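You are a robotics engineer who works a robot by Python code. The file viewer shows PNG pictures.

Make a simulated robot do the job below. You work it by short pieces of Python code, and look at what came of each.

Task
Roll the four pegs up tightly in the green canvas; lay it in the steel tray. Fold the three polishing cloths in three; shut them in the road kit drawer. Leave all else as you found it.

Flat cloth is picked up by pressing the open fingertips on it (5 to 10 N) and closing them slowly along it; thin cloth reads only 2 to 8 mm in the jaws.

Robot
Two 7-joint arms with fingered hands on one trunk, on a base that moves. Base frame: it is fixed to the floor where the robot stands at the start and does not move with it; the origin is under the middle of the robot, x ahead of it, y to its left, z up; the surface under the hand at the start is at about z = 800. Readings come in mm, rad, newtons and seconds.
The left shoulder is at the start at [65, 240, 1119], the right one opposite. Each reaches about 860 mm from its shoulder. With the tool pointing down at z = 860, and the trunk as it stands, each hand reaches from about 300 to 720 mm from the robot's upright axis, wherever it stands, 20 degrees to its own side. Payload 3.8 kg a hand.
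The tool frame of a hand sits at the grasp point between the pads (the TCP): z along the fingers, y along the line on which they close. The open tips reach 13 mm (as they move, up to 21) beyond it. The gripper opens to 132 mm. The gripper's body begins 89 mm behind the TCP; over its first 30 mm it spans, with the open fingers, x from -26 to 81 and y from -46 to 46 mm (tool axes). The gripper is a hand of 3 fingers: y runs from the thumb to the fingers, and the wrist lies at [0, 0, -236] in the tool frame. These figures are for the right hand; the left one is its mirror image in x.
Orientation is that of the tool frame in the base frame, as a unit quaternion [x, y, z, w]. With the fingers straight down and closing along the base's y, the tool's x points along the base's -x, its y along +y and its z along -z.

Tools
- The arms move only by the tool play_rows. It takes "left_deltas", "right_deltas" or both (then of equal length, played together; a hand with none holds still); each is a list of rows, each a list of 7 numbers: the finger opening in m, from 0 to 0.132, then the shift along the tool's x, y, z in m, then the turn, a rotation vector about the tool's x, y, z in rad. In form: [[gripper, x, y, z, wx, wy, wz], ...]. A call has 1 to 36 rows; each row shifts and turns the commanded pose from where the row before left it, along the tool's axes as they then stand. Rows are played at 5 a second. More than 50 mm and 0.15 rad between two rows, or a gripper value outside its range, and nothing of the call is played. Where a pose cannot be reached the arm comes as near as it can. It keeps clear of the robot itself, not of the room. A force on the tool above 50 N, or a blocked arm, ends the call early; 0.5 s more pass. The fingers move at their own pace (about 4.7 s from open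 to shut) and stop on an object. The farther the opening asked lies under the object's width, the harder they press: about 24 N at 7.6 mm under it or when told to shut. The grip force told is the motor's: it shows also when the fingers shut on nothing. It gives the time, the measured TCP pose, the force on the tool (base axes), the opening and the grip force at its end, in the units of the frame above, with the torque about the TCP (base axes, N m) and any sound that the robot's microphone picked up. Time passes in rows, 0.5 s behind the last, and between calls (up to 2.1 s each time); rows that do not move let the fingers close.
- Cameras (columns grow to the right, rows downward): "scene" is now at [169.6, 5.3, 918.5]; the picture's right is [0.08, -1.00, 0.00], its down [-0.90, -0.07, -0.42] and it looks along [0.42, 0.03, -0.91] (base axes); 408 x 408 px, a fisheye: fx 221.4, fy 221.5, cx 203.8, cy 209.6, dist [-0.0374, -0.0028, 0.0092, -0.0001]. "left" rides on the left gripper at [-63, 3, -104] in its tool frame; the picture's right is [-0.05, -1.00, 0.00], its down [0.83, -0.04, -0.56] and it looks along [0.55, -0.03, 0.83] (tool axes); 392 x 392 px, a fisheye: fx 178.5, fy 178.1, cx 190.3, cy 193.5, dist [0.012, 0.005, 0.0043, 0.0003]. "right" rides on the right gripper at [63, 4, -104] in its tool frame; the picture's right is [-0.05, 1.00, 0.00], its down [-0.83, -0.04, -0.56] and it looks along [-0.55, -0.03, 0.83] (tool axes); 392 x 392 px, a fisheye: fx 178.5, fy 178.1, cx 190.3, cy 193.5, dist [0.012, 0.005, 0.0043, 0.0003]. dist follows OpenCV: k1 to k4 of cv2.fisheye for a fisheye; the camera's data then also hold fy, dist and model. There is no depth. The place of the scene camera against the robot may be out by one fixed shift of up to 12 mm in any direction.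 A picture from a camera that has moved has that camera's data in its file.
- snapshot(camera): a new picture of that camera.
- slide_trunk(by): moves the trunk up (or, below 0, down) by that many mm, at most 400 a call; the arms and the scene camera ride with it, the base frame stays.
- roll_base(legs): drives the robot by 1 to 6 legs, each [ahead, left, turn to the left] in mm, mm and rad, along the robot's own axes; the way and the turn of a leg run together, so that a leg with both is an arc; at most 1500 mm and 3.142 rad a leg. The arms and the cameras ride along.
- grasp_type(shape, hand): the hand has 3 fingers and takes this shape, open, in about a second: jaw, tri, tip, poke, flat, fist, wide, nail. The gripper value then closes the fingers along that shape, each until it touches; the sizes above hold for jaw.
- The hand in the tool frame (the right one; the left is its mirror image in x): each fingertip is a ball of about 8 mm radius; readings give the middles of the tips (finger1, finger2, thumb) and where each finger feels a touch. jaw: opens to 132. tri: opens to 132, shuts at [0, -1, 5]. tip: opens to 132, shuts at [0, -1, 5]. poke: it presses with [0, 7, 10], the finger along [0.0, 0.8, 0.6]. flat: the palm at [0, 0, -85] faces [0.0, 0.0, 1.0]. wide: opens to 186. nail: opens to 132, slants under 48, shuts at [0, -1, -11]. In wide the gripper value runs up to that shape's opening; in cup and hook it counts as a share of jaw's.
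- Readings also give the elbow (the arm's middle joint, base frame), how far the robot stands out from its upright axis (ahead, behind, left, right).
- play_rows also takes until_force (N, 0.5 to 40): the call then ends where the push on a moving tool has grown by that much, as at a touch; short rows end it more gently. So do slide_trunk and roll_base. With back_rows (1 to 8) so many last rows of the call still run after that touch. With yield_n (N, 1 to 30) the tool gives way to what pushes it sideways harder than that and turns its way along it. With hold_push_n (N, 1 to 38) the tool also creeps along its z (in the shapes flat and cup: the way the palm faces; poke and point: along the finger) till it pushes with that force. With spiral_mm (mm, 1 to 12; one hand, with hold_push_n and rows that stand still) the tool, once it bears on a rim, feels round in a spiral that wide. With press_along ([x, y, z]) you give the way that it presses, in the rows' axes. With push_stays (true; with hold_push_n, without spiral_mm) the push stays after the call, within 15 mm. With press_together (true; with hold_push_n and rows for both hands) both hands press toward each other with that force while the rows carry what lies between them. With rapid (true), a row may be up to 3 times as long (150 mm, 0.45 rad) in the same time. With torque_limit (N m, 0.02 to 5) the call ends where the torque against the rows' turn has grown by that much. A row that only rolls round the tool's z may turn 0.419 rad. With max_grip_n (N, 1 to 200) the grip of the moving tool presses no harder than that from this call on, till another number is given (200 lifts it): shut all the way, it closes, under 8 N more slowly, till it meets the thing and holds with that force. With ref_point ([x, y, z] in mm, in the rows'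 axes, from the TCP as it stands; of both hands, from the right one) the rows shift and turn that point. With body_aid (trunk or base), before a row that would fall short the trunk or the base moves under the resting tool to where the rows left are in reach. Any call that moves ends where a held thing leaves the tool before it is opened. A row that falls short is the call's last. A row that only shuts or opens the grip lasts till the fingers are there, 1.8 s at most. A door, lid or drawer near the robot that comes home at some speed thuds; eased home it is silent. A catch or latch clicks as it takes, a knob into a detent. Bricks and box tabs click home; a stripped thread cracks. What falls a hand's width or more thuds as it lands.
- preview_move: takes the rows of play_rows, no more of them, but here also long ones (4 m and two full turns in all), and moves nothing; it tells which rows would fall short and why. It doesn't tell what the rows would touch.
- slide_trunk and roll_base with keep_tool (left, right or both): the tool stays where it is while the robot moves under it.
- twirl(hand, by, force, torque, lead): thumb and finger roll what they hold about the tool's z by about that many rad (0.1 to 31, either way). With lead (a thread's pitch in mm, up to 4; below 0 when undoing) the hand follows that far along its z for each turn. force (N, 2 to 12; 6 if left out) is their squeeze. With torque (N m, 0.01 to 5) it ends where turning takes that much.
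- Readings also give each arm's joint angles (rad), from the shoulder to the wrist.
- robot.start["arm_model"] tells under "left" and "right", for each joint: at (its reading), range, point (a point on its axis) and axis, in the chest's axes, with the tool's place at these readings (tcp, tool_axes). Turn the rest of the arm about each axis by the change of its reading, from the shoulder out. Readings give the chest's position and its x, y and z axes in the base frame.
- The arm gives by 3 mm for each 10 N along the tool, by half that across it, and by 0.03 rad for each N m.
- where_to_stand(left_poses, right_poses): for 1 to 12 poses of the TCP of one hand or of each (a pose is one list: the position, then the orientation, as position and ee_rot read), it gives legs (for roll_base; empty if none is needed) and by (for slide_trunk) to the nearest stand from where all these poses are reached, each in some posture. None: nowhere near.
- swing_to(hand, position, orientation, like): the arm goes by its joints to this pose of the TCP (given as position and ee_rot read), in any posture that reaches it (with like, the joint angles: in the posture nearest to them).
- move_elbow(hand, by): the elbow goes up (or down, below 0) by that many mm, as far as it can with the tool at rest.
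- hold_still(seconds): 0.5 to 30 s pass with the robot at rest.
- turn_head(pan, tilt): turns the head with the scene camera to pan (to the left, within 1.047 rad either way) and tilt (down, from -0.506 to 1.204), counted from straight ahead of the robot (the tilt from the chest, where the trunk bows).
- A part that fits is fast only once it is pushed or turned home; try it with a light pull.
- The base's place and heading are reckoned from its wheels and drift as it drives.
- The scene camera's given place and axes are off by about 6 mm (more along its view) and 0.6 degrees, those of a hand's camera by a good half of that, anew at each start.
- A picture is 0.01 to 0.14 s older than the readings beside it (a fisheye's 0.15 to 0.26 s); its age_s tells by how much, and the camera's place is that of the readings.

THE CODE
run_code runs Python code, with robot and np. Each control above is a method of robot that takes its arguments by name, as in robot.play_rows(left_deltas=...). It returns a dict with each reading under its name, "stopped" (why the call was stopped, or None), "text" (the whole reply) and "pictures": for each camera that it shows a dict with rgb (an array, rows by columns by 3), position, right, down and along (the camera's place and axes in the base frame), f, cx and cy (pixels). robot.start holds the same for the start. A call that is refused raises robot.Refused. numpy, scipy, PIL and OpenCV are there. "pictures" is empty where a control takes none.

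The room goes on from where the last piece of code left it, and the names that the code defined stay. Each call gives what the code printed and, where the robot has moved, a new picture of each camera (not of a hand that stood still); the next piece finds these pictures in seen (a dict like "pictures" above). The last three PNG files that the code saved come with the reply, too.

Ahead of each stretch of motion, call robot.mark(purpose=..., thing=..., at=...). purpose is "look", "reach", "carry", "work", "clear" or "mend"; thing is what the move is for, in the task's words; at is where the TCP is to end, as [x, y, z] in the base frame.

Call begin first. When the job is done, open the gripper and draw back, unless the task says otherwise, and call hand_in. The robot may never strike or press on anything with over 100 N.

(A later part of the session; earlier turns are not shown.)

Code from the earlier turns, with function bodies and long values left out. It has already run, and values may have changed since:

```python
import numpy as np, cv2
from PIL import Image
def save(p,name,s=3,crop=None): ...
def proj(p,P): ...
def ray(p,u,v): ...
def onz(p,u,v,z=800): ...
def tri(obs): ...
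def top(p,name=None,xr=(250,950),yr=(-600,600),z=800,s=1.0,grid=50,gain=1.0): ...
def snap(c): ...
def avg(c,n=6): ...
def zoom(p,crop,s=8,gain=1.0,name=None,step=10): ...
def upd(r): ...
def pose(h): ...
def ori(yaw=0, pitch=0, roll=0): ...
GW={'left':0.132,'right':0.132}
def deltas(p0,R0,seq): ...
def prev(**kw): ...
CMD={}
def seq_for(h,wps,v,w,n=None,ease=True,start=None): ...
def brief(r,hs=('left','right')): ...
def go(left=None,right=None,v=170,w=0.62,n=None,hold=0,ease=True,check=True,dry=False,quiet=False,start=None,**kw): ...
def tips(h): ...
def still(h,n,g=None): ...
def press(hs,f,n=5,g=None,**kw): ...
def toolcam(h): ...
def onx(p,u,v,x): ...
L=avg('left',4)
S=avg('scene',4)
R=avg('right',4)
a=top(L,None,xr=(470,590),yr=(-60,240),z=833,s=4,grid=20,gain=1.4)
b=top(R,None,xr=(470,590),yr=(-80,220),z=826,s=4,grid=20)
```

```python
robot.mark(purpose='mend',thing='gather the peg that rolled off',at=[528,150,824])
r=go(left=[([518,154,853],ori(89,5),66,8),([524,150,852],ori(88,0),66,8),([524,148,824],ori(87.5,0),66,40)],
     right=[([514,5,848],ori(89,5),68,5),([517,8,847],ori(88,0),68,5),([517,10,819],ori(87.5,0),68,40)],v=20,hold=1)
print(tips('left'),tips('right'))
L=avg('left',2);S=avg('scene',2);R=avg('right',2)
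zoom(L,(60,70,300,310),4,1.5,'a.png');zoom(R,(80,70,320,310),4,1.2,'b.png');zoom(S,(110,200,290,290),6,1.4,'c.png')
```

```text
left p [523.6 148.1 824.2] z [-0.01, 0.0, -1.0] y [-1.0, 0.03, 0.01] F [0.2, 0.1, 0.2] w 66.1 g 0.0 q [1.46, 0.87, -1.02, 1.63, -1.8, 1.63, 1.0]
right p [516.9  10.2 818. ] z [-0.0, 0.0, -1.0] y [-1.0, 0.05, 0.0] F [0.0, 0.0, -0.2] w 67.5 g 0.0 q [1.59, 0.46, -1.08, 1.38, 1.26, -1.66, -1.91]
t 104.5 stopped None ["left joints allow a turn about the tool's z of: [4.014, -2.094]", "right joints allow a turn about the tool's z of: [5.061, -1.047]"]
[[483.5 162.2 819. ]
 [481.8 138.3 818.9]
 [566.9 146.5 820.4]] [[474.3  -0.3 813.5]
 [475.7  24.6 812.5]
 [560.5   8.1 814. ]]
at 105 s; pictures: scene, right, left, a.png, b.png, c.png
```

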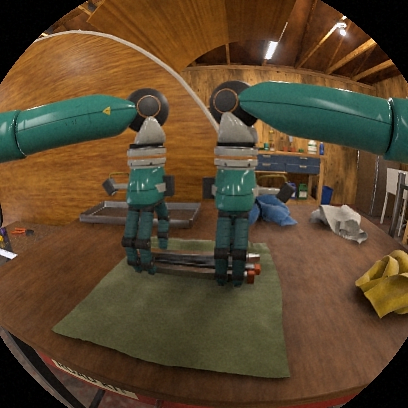

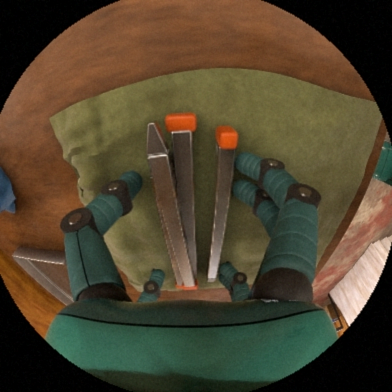

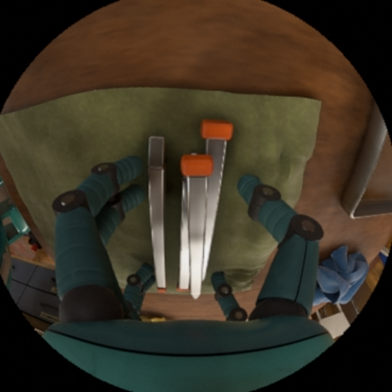

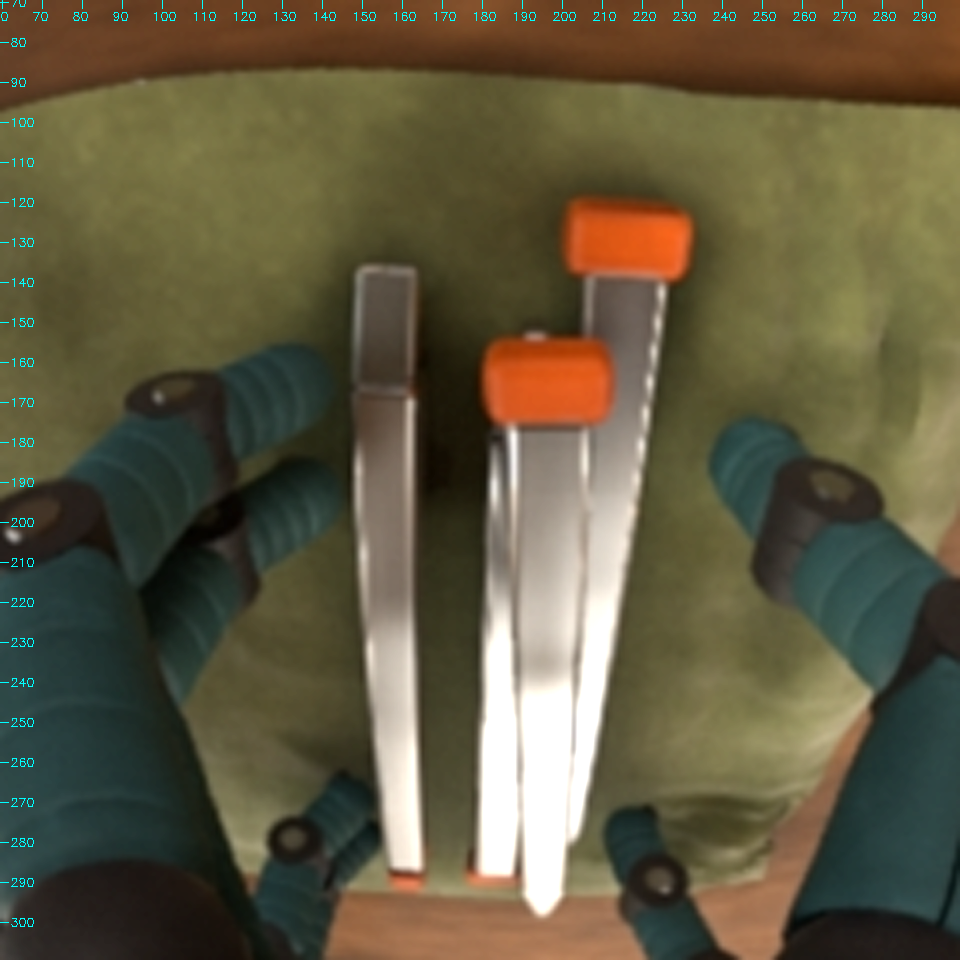

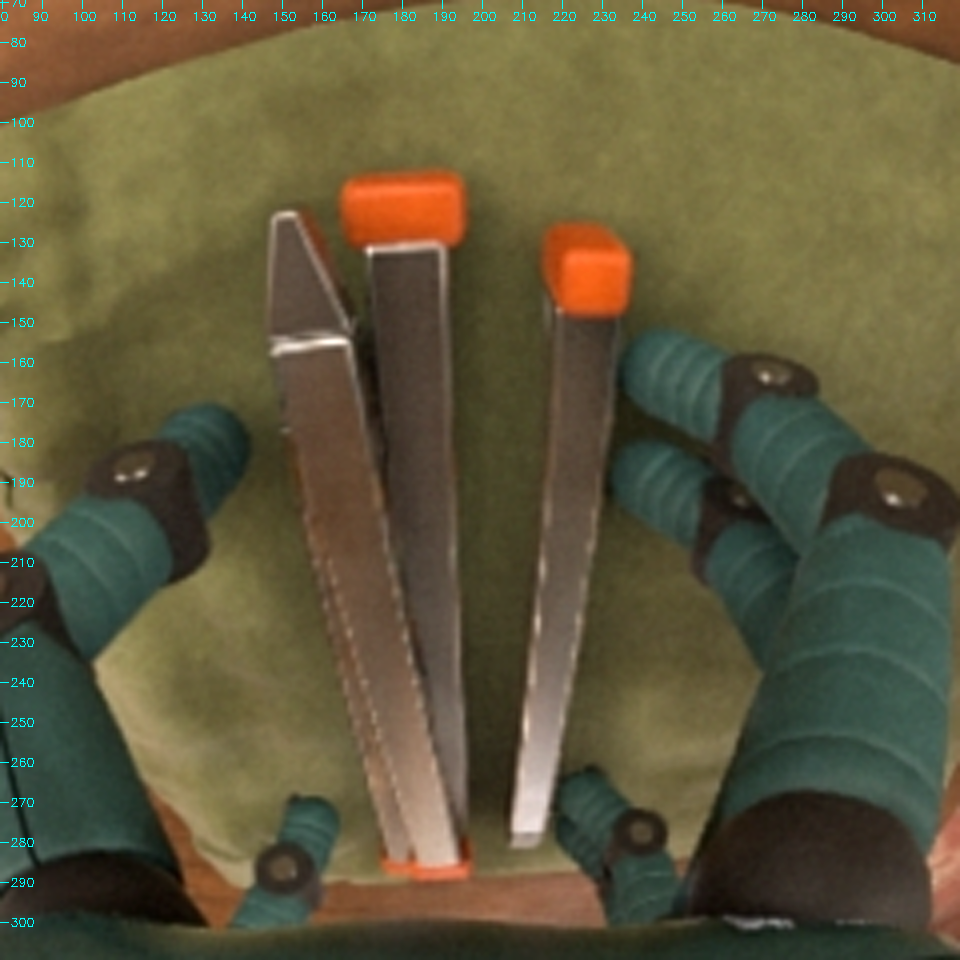

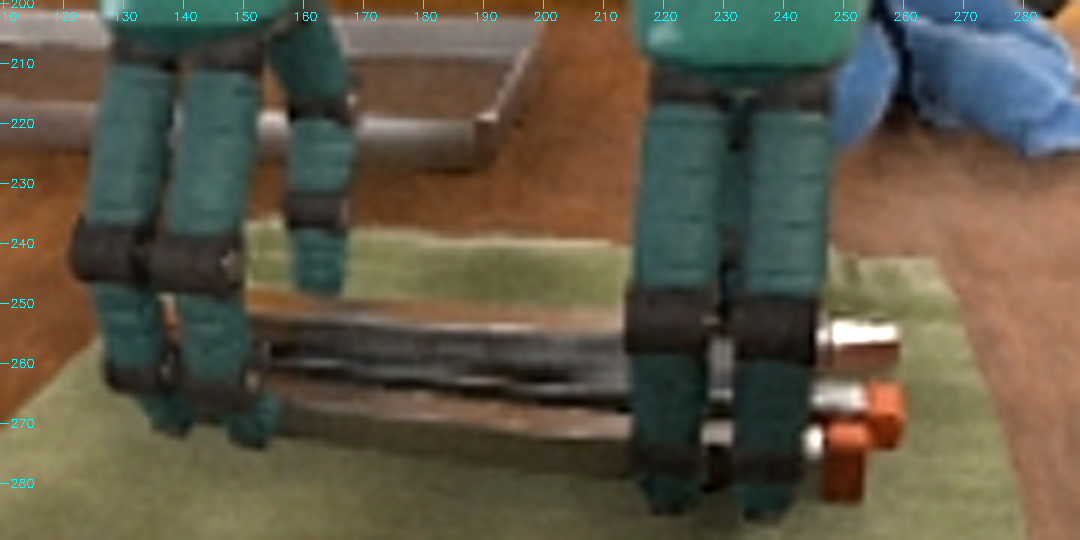

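```python
r=go(left=[([524.5,148,821.5],ori(87.5,2),66)],right=[([519,10,816.3],ori(87.5,2),68)],v=20,quiet=True,n=2)
GW['left']=GW['right']=0.0
r=press(('left','right'),None,8,max_grip_n=8)
L=avg('left',2);S=avg('scene',2);R=avg('right',2)
zoom(L,(60,70,300,310),4,1.5,'a.png');zoom(R,(80,70,320,310),4,1.2,'b.png');zoom(S,(110,200,290,290),6,1.4,'c.png')
```

```text
left p [525.  147.5 821.7] z [-0.03, -0.01, -1.0] y [-1.0, 0.05, 0.03] F [0.2, 0.3, -0.5] w 35.3 g 8.5 q [1.46, 0.86, -1.02, 1.6, -1.78, 1.63, 0.96]
right p [519.4   9.5 816.5] z [-0.04, -0.0, -1.0] y [-1.0, 0.04, 0.04] F [0.4, -0.2, -0.2] w 37.5 g 7.9 q [1.6, 0.45, -1.07, 1.33, 1.28, -1.66, -1.94]
t 112.0 stopped None ['left_mean force: [0.17, 0.44, -0.36]', 'left_touch: [[-10.7, 19.9, 5.8], [11.7, 19.6, 4.3], [0.1, -19.5, 3.7]]', 'right_mean force: [0.48, -0.16, -0.18]', 'right_touch: [[12.4, 21.8, 4.0], [-11.3, 19.7, 5.6], [-0.5, -22.0, 3.4]]', "left joints allow a turn about the tool's z of: [3.84, -2.094]", "right joints allow a turn about the tool's z of: [5.061, -1.047]"]
at 113 s; pictures: scene, right, left, a.png, b.png, c.png
```

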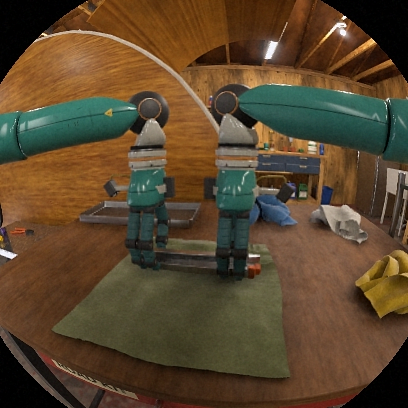

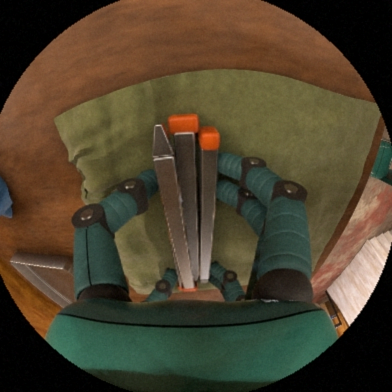

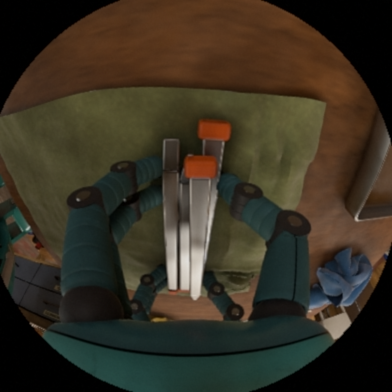

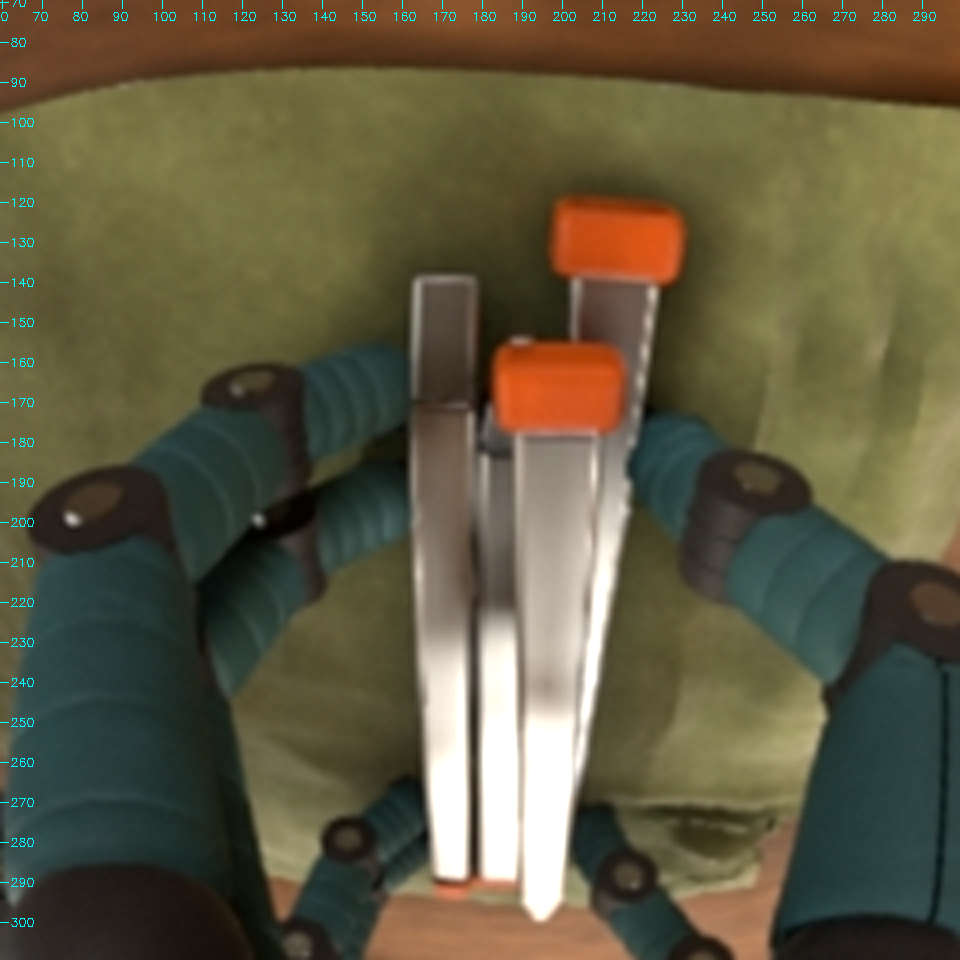

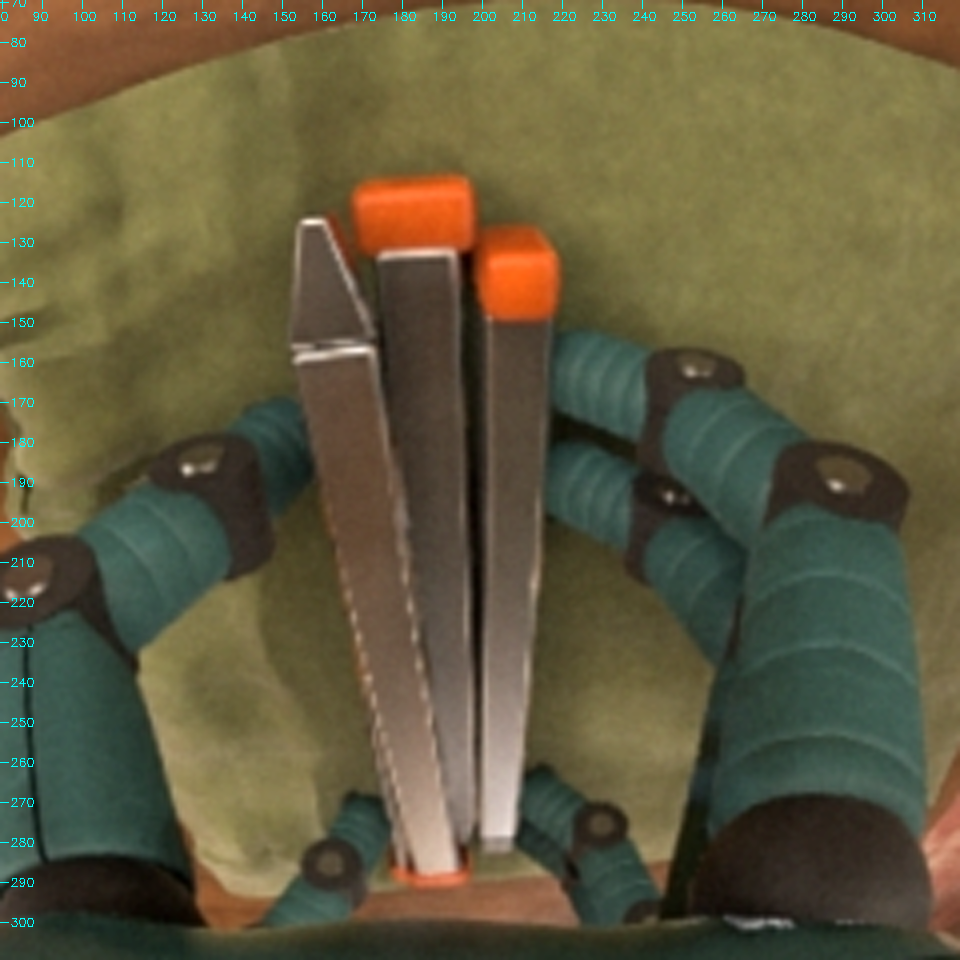

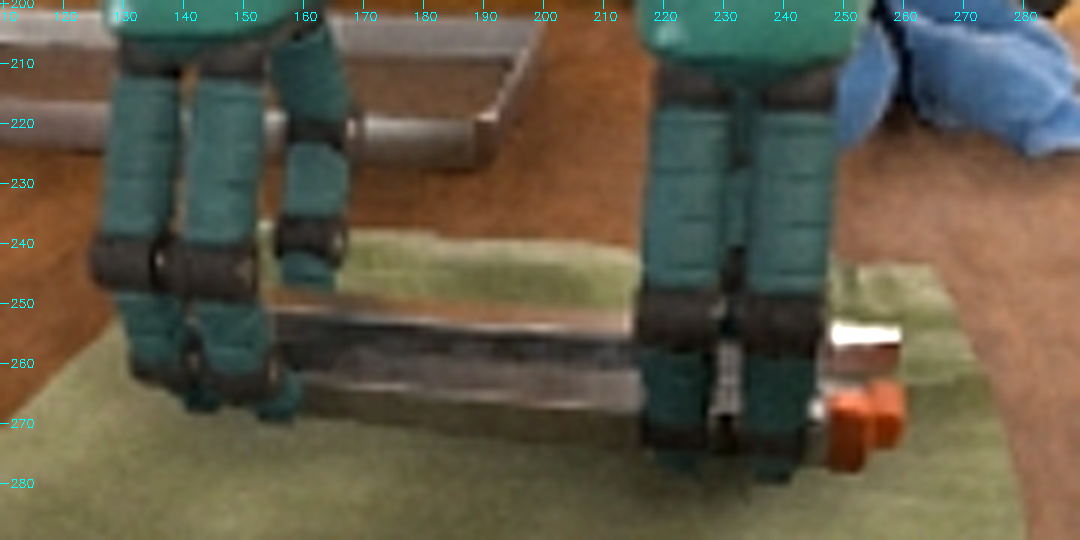

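```python
robot.mark(purpose='mend',thing='the pegs, 25 mm farther from the edge',at=[498,146,821])
r=go(left=[([524,147.5,828],ori(88,2)),([499,146,828],ori(89,2)),([498,146,822],ori(89,2))],right=[([519,9.5,823],ori(88,2)),([497,8,823],ori(89,2)),([496,8,816.5],ori(89,2))],v=40)
GW['left']=0.05;GW['right']=0.052
r=press(('left','right'),None,2)
robot.mark(purpose='reach',thing='the far edge of the green canvas',at=[598,150,845])
r=go(left=[([498,146,856],ori(89,2),52),([550,148,862],ori(90,4),30),([596,150,842],ori(90,5),26)],right=[([496,8,851],ori(89,2),52),([550,12,857],ori(90,4),30),([598,16,838],ori(90,5),26)],v=110,hold=2)
L=avg('left',3);S=avg('scene',2);R=avg('right',3)
a=top(L,None,xr=(460,660),yr=(-80,260),z=808,s=3,grid=20,gain=1.4);b=top(R,None,xr=(460,660),yr=(-80,260),z=801,s=3,grid=20)
Image.fromarray(np.vstack([a,b])).save('a.png');zoom(R,(80,70,320,310),4,1.2,'b.png');zoom(S,(110,200,290,290),6,1.4,'c.png')
```

```text
left p [498.5 146.7 821.4] z [-0.04, 0.0, -1.0] y [-1.0, 0.02, 0.04] F [0.4, -0.2, -1.2] w 35.3 g 8.2 q [1.44, 0.89, -1.01, 1.71, -1.78, 1.65, 1.06]
right p [496.3   8.3 816.6] z [-0.04, -0.0, -1.0] y [-1.0, 0.02, 0.04] F [0.1, 0.5, -0.9] w 37.5 g 8.0 q [1.57, 0.48, -1.07, 1.45, 1.28, -1.68, -1.89]
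t 115.4 stopped None ['left_touch: [[-10.5, 20.4, 4.8], [12.5, 20.3, 4.6], [0.5, -19.9, 4.2]]', 'right_touch: [[12.5, 20.9, 4.7], [-11.6, 20.2, 5.5], [-0.1, -21.9, 4.4]]', "left joints allow a turn about the tool's z of: [4.014, -2.094]", "right joints allow a turn about the tool's z of: [5.061, -1.047]"]
left p [498.3 146.7 822.1] z [-0.04, 0.0, -1.0] y [-1.0, 0.02, 0.04] F [0.3, 0.4, 0.4] w 48.7 g 0.1 q [1.44, 0.89, -1.01, 1.71, -1.78, 1.65, 1.06]
right p [496.3   8.3 816.9] z [-0.04, -0.0, -1.0] y [-1.0, 0.02, 0.04] F [0.2, 0.0, 0.1] w 52.1 g 0.1 q [1.57, 0.48, -1.07, 1.45, 1.28, -1.68, -1.89]
t 116.9 stopped None ['left_mean force: [0.39, 0.33, -0.24]', 'right_mean force: [0.01, 0.06, -0.23]', "left joints allow a turn about the tool's z of: [4.014, -2.094]", "right joints allow a turn about the tool's z of: [5.061, -1.047]"]
left p [595.6 149.4 841.6] z [-0.09, 0.0, -1.0] y [-1.0, 0.0, 0.09] F [0.0, 0.7, 0.1] w 24.6 g 0.1 q [1.61, 0.7, -1.04, 1.13, -1.74, 1.68, 0.74]
right p [597.4  16.  837.9] z [-0.08, 0.0, -1.0] y [-1.0, 0.0, 0.08] F [-0.1, -0.1, 0.0] w 25.5 g 0.1 q [1.77, 0.25, -1.04, 0.69, 1.32, -1.64, -2.37]
t 119.2 stopped None ['left_mean force: [0.33, 0.59, -0.04]', 'right_mean force: [0.18, 0.0, -0.09]', "left joints allow a turn about the tool's z of: [3.665, -2.269]", "right joints allow a turn about the tool's z of: [5.411, -0.524]"]
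at 119 s; pictures: scene, right, left, a.png, b.png, c.png
```

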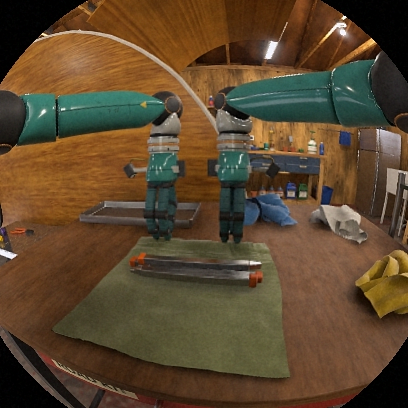

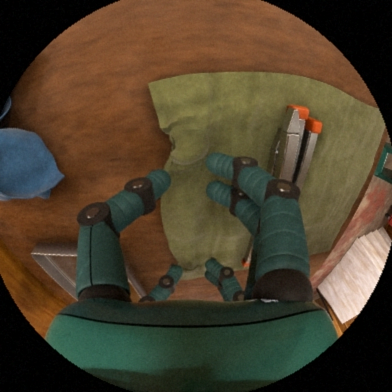

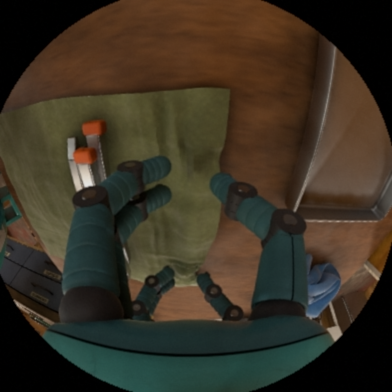

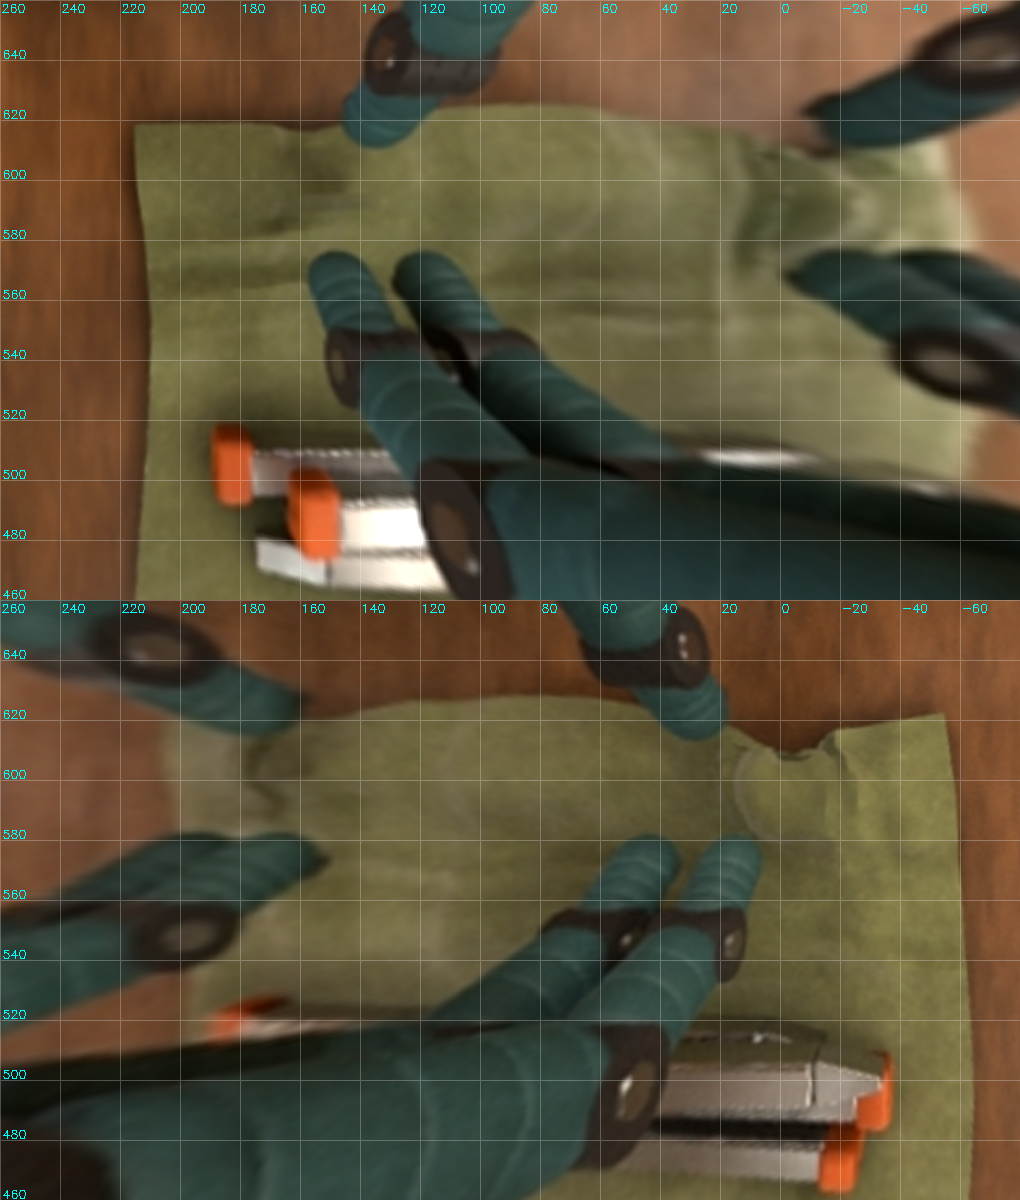

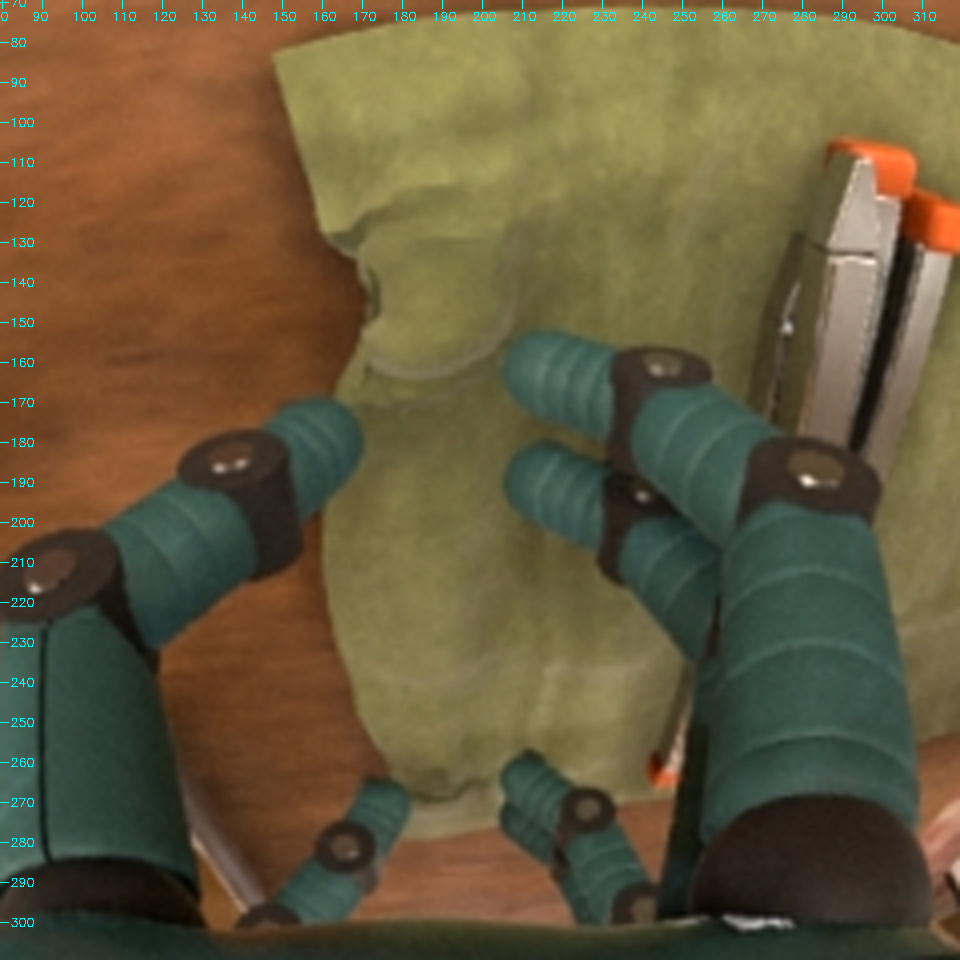

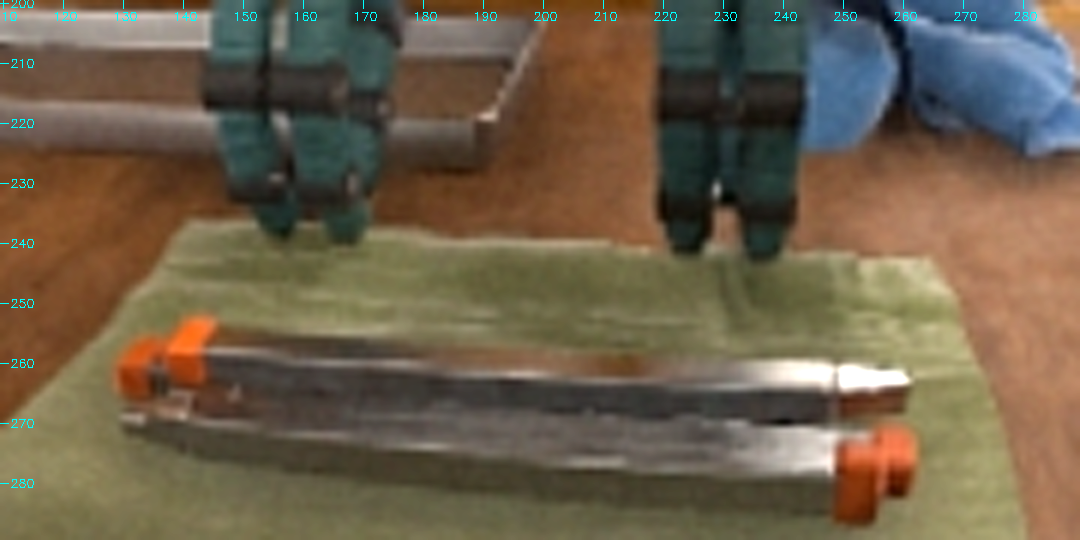

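```python
robot.mark(purpose='work',thing='pinch up the far edge of the canvas',at=[588,155,819])
r=go(left=[([593,155,824],ori(90,5),25)],right=[([595.5,24,819],ori(90,5),25)],v=50,quiet=True)
r=press(('left','right'),7,7)
print(tips('left'),tips('right'))
rows=[[0.020,0,0.002,0,0,0,0],[0.016,0,0.002,0,0,0,0],[0.012,0,0.002,0,0,0,0],[0.012,0,0,0,0,0,0],[0.0,0,0,0,0,0,0],[0.0,0,0,0,0,0,0]]
r=upd(robot.play_rows(left_deltas=rows,right_deltas=rows,hold_push_n=7,max_grip_n=12)); brief(r); GW['left']=GW['right']=0
print(tips('left'),tips('right'))
L=avg('left',2);S=avg('scene',2);R=avg('right',2)
zoom(L,(60,70,300,310),4,1.5,'a.png');zoom(R,(80,70,320,310),4,1.2,'b.png');zoom(S,(110,200,290,290),6,1.2,'c.png')
```

```text
left p [592.8 155.2 822.6] z [-0.08, -0.0, -1.0] y [-1.0, -0.0, 0.08] F [0.7, 1.9, 7.6] w 24.9 g 0.0 q [1.57, 0.71, -1.04, 1.15, -1.76, 1.64, 0.74]
right p [595.4  24.3 817.2] z [-0.08, 0.0, -1.0] y [-1.0, -0.0, 0.08] F [1.2, -1.4, 8.8] w 24.1 g 0.1 q [1.76, 0.2, -1.05, 0.62, 1.3, -1.6, -2.39]
t 122.4 stopped None ['left_mean force: [0.95, 1.43, 5.87]', 'right_mean force: [1.16, -0.84, 6.13]', "left joints allow a turn about the tool's z of: [3.665, -2.269]", "right joints allow a turn about the tool's z of: [5.411, -0.524]"]
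[[572.1 166.7 819.1]
 [571.8 143.2 817.9]
 [613.2 155.3 817.2]] [[573.6  12.9 813.1]
 [574.2  36.5 814.4]
 [615.4  24.7 811.5]]
left p [586.5 155.1 822. ] z [-0.08, -0.0, -1.0] y [-1.0, -0.0, 0.08] F [1.2, -0.1, 6.6] w 0.0 g 12.0 q [1.56, 0.73, -1.04, 1.19, -1.75, 1.64, 0.76]
right p [587.8  24.9 813.2] z [-0.09, 0.0, -1.0] y [-1.0, -0.0, 0.09] F [-2.1, 0.7, 6.5] w 6.2 g 12.2 q [1.74, 0.22, -1.05, 0.68, 1.3, -1.61, -2.36]
t 125.2 stopped None ['left_mean force: [0.97, 0.35, 6.21]', 'right_mean force: [-0.97, 0.53, 6.18]', 'right_touch: [-, -, [4.9, -5.2, 12.1]]', "left joints allow a turn about the tool's z of: [3.665, -2.269]", "right joints allow a turn about the tool's z of: [5.411, -0.524]"]
[[581.4 167.3 816.2]
 [581.7 142.9 816.1]
 [594.5 154.9 817.5]] [[579.8  13.4 809.9]
 [578.3  37.5 810.2]
 [593.2  24.9 811.2]]
at 125 s; pictures: scene, right, left, a.png, b.png, c.png
```

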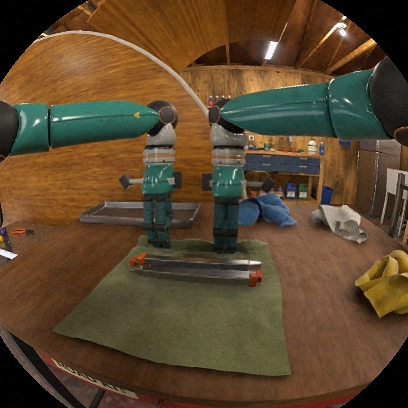

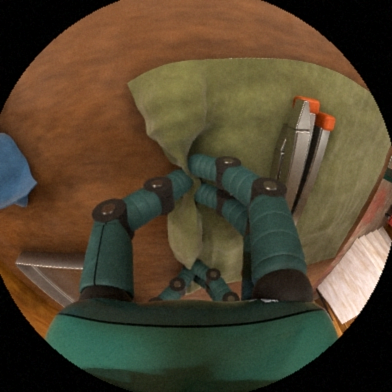

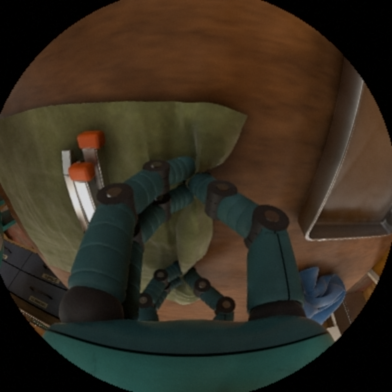

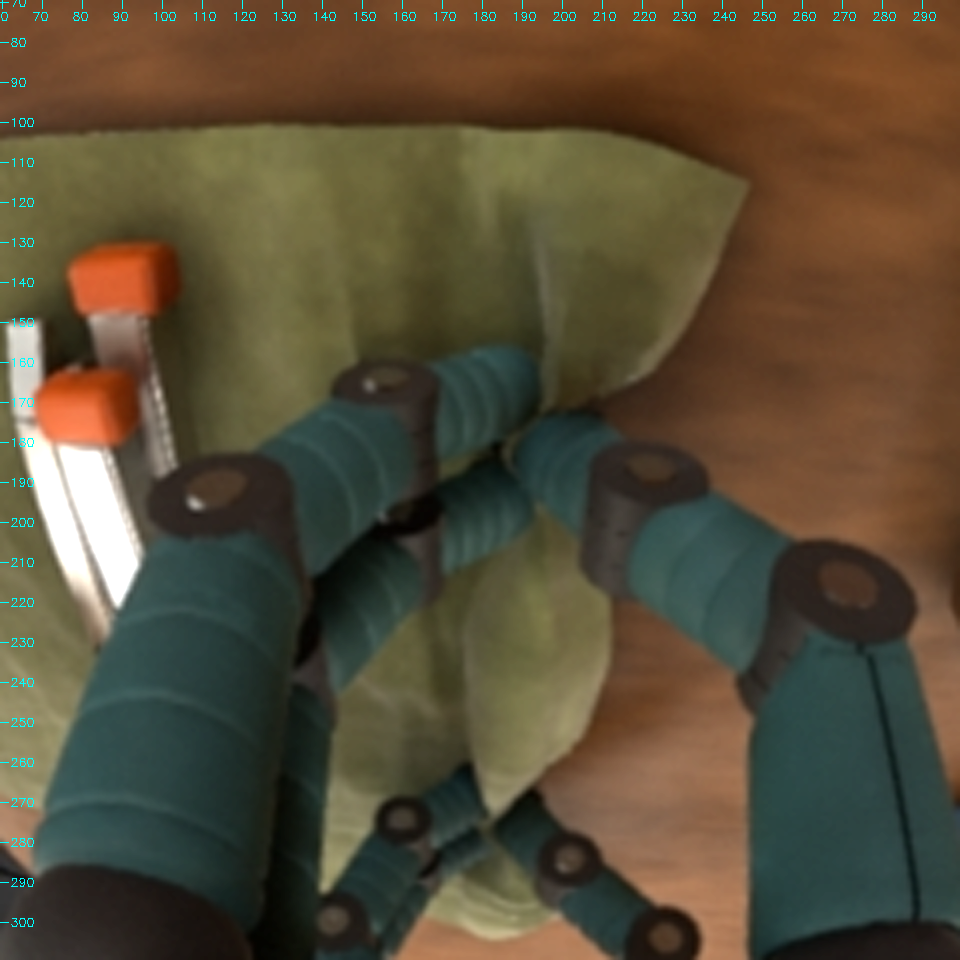

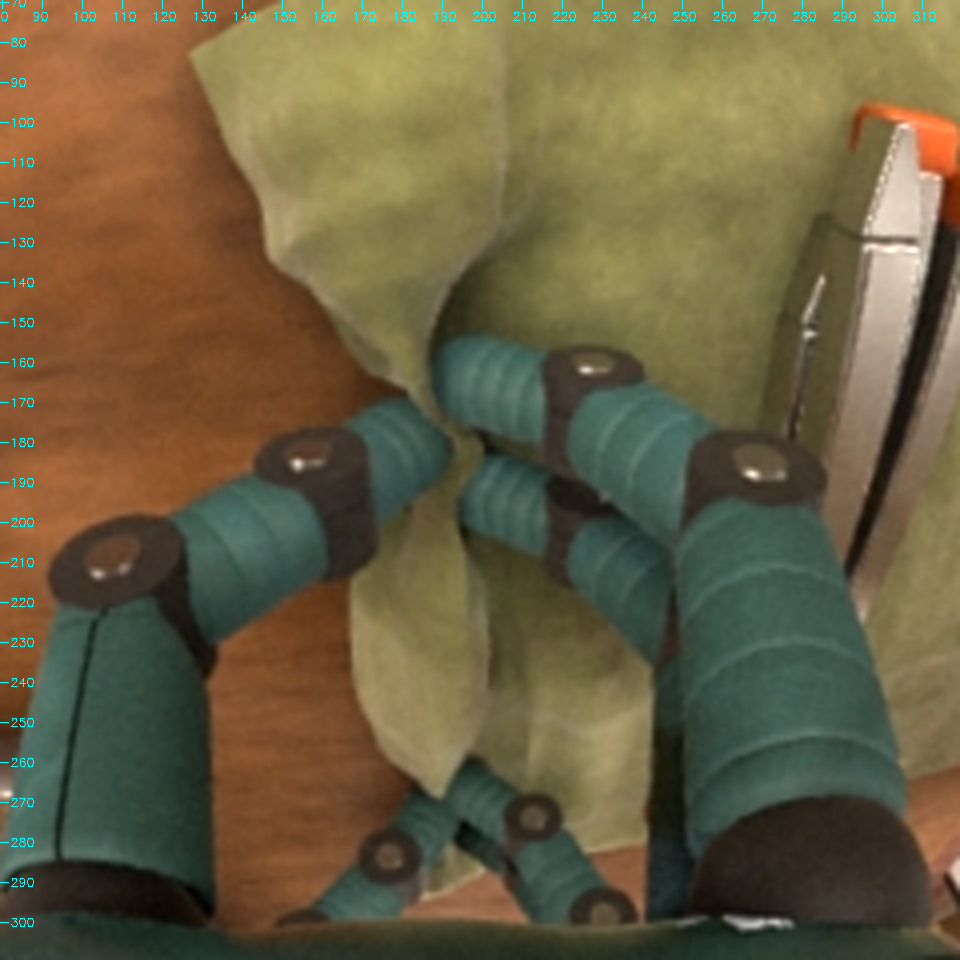

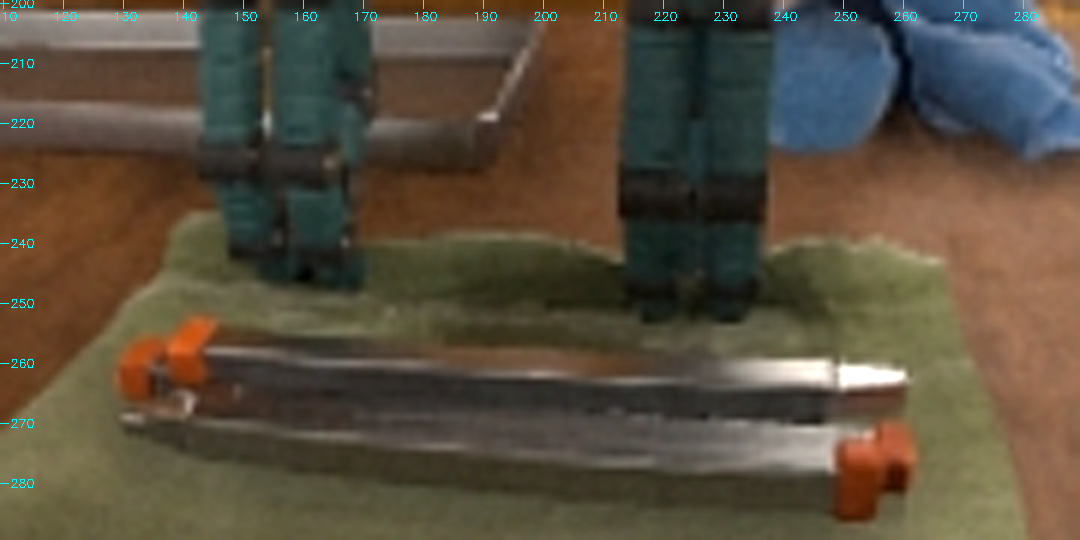

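```python
robot.mark(purpose='work',thing='lead the canvas edge over the pegs',at=[476,154,836])
r=go(left=[([575,154.5,848],ori(90,5)),([550,154,868],ori(90,4)),([517,154,873],ori(90,2))],right=[([576,25,842],ori(90,5)),([550,26,862],ori(90,4)),([517,26,867],ori(90,2))],v=60)
L=avg('left',2);S=avg('scene',2);R=avg('right',2)
zoom(L,(60,70,300,310),4,1.5,'a.png');zoom(R,(80,50,320,310),4,1.2,'b.png');zoom(S,(110,200,290,290),6,1.2,'c.png')
```

```text
left p [516.6 154.1 870. ] z [-0.04, 0.0, -1.0] y [-1.0, 0.0, 0.04] F [0.4, -0.2, 0.1] w 0.0 g 12.0 q [1.52, 0.91, -0.98, 1.65, -1.7, 1.72, 1.03]
right p [518.2  25.  863.8] z [-0.04, -0.0, -1.0] y [-1.0, 0.0, 0.04] F [0.4, 0.7, -0.2] w 5.0 g 12.1 q [1.66, 0.42, -1.0, 1.32, 1.3, -1.76, -1.96]
t 127.8 stopped None ["left joints allow a turn about the tool's z of: [4.014, -1.92]", "right joints allow a turn about the tool's z of: [5.061, -1.047]"]
at 128 s; pictures: scene, right, left, a.png, b.png, c.png
```

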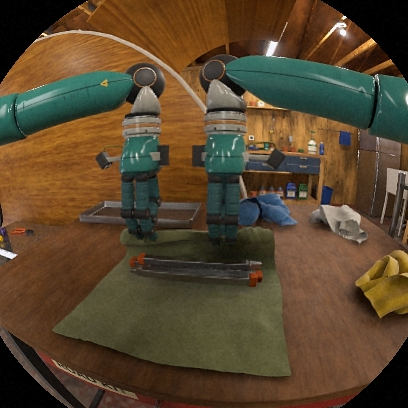

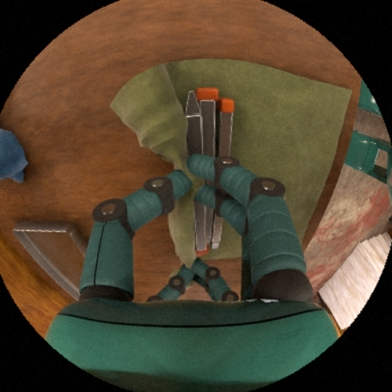

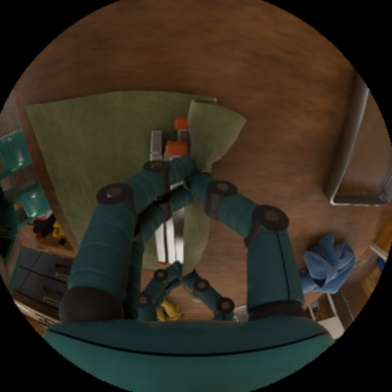

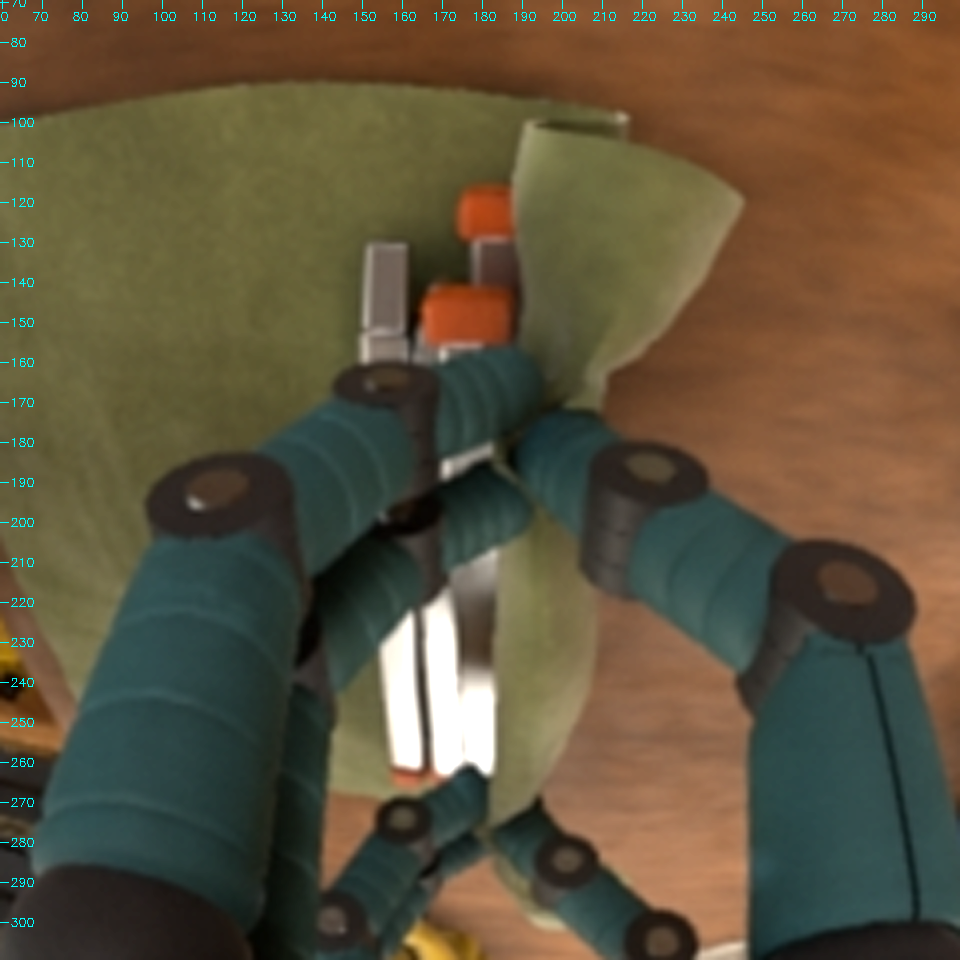

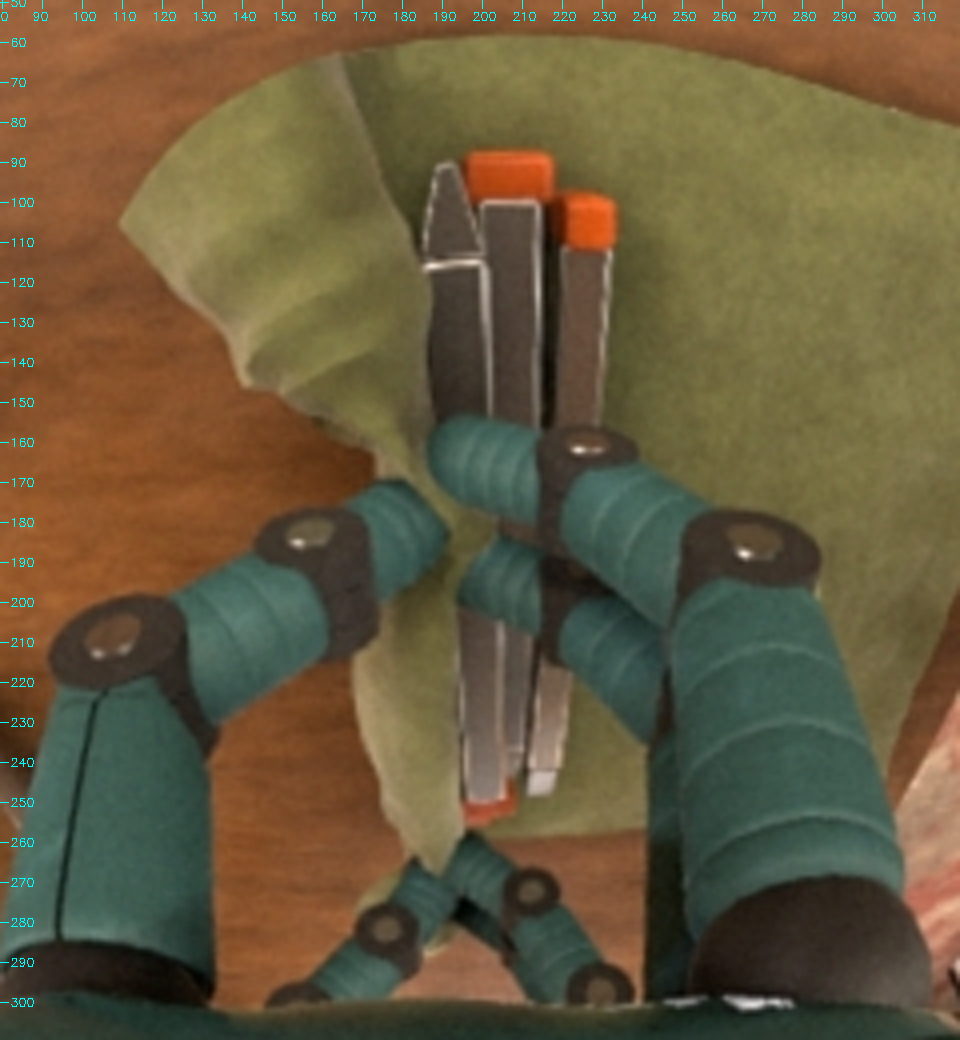

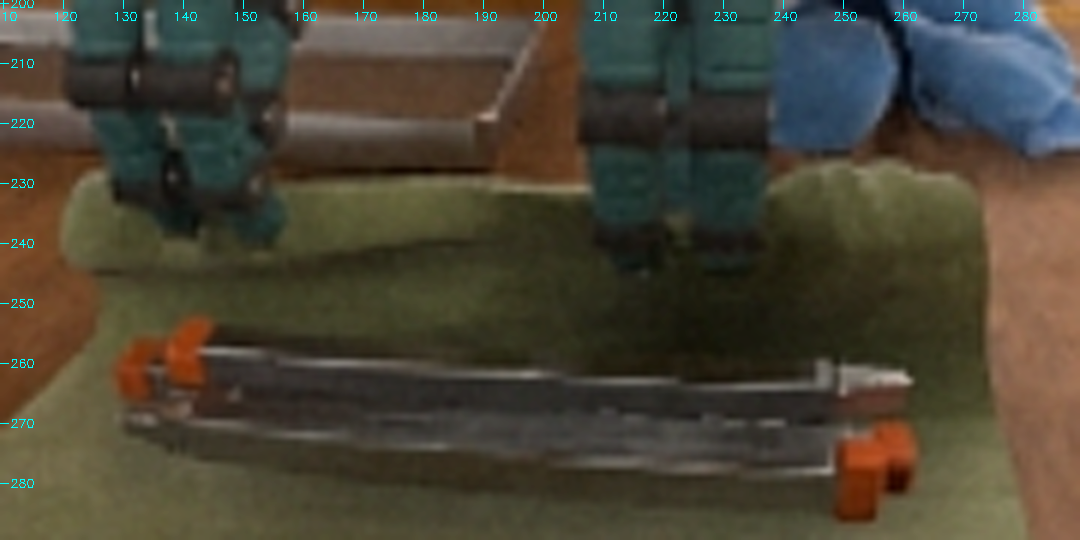

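```python
r=go(left=[([492,154,862],ori(90,-2)),([476,154,846],ori(90,-6)),([472,154,836],ori(90,-8))],right=[([492,26,856],ori(90,-2)),([476,26,840],ori(90,-6)),([472,26,830.5],ori(90,-8))],v=50)
print(tips('left'),tips('right'))
L=avg('left',2);S=avg('scene',2);R=avg('right',2)
zoom(L,(60,70,300,310),4,1.5,'a.png');zoom(R,(80,50,320,310),4,1.2,'b.png');zoom(S,(100,210,290,300),6,1.3,'c.png')
```

```text
left p [472.4 153.9 836. ] z [0.14, -0.0, -0.99] y [-0.99, -0.0, -0.14] F [-0.1, -0.7, 1.1] w 0.0 g 12.3 q [1.39, 1.0, -1.0, 2.0, -1.9, 1.6, 1.25]
right p [471.5  26.3 830.2] z [0.14, 0.0, -0.99] y [-0.99, -0.0, -0.14] F [0.1, 1.1, 0.5] w 4.8 g 12.5 q [1.56, 0.48, -1.09, 1.69, 1.13, -1.7, -1.7]
t 130.2 stopped None ["left joints allow a turn about the tool's z of: [4.363, -1.92]", "right joints allow a turn about the tool's z of: [4.887, -1.396]"]
[[468.7 166.1 829.2]
 [469.5 142.  830.2]
 [481.1 153.7 833.4]] [[464.2  13.9 825.1]
 [463.6  38.4 825. ]
 [477.3  26.3 829.5]]
at 130 s; pictures: scene, right, left, a.png, b.png, c.png
```

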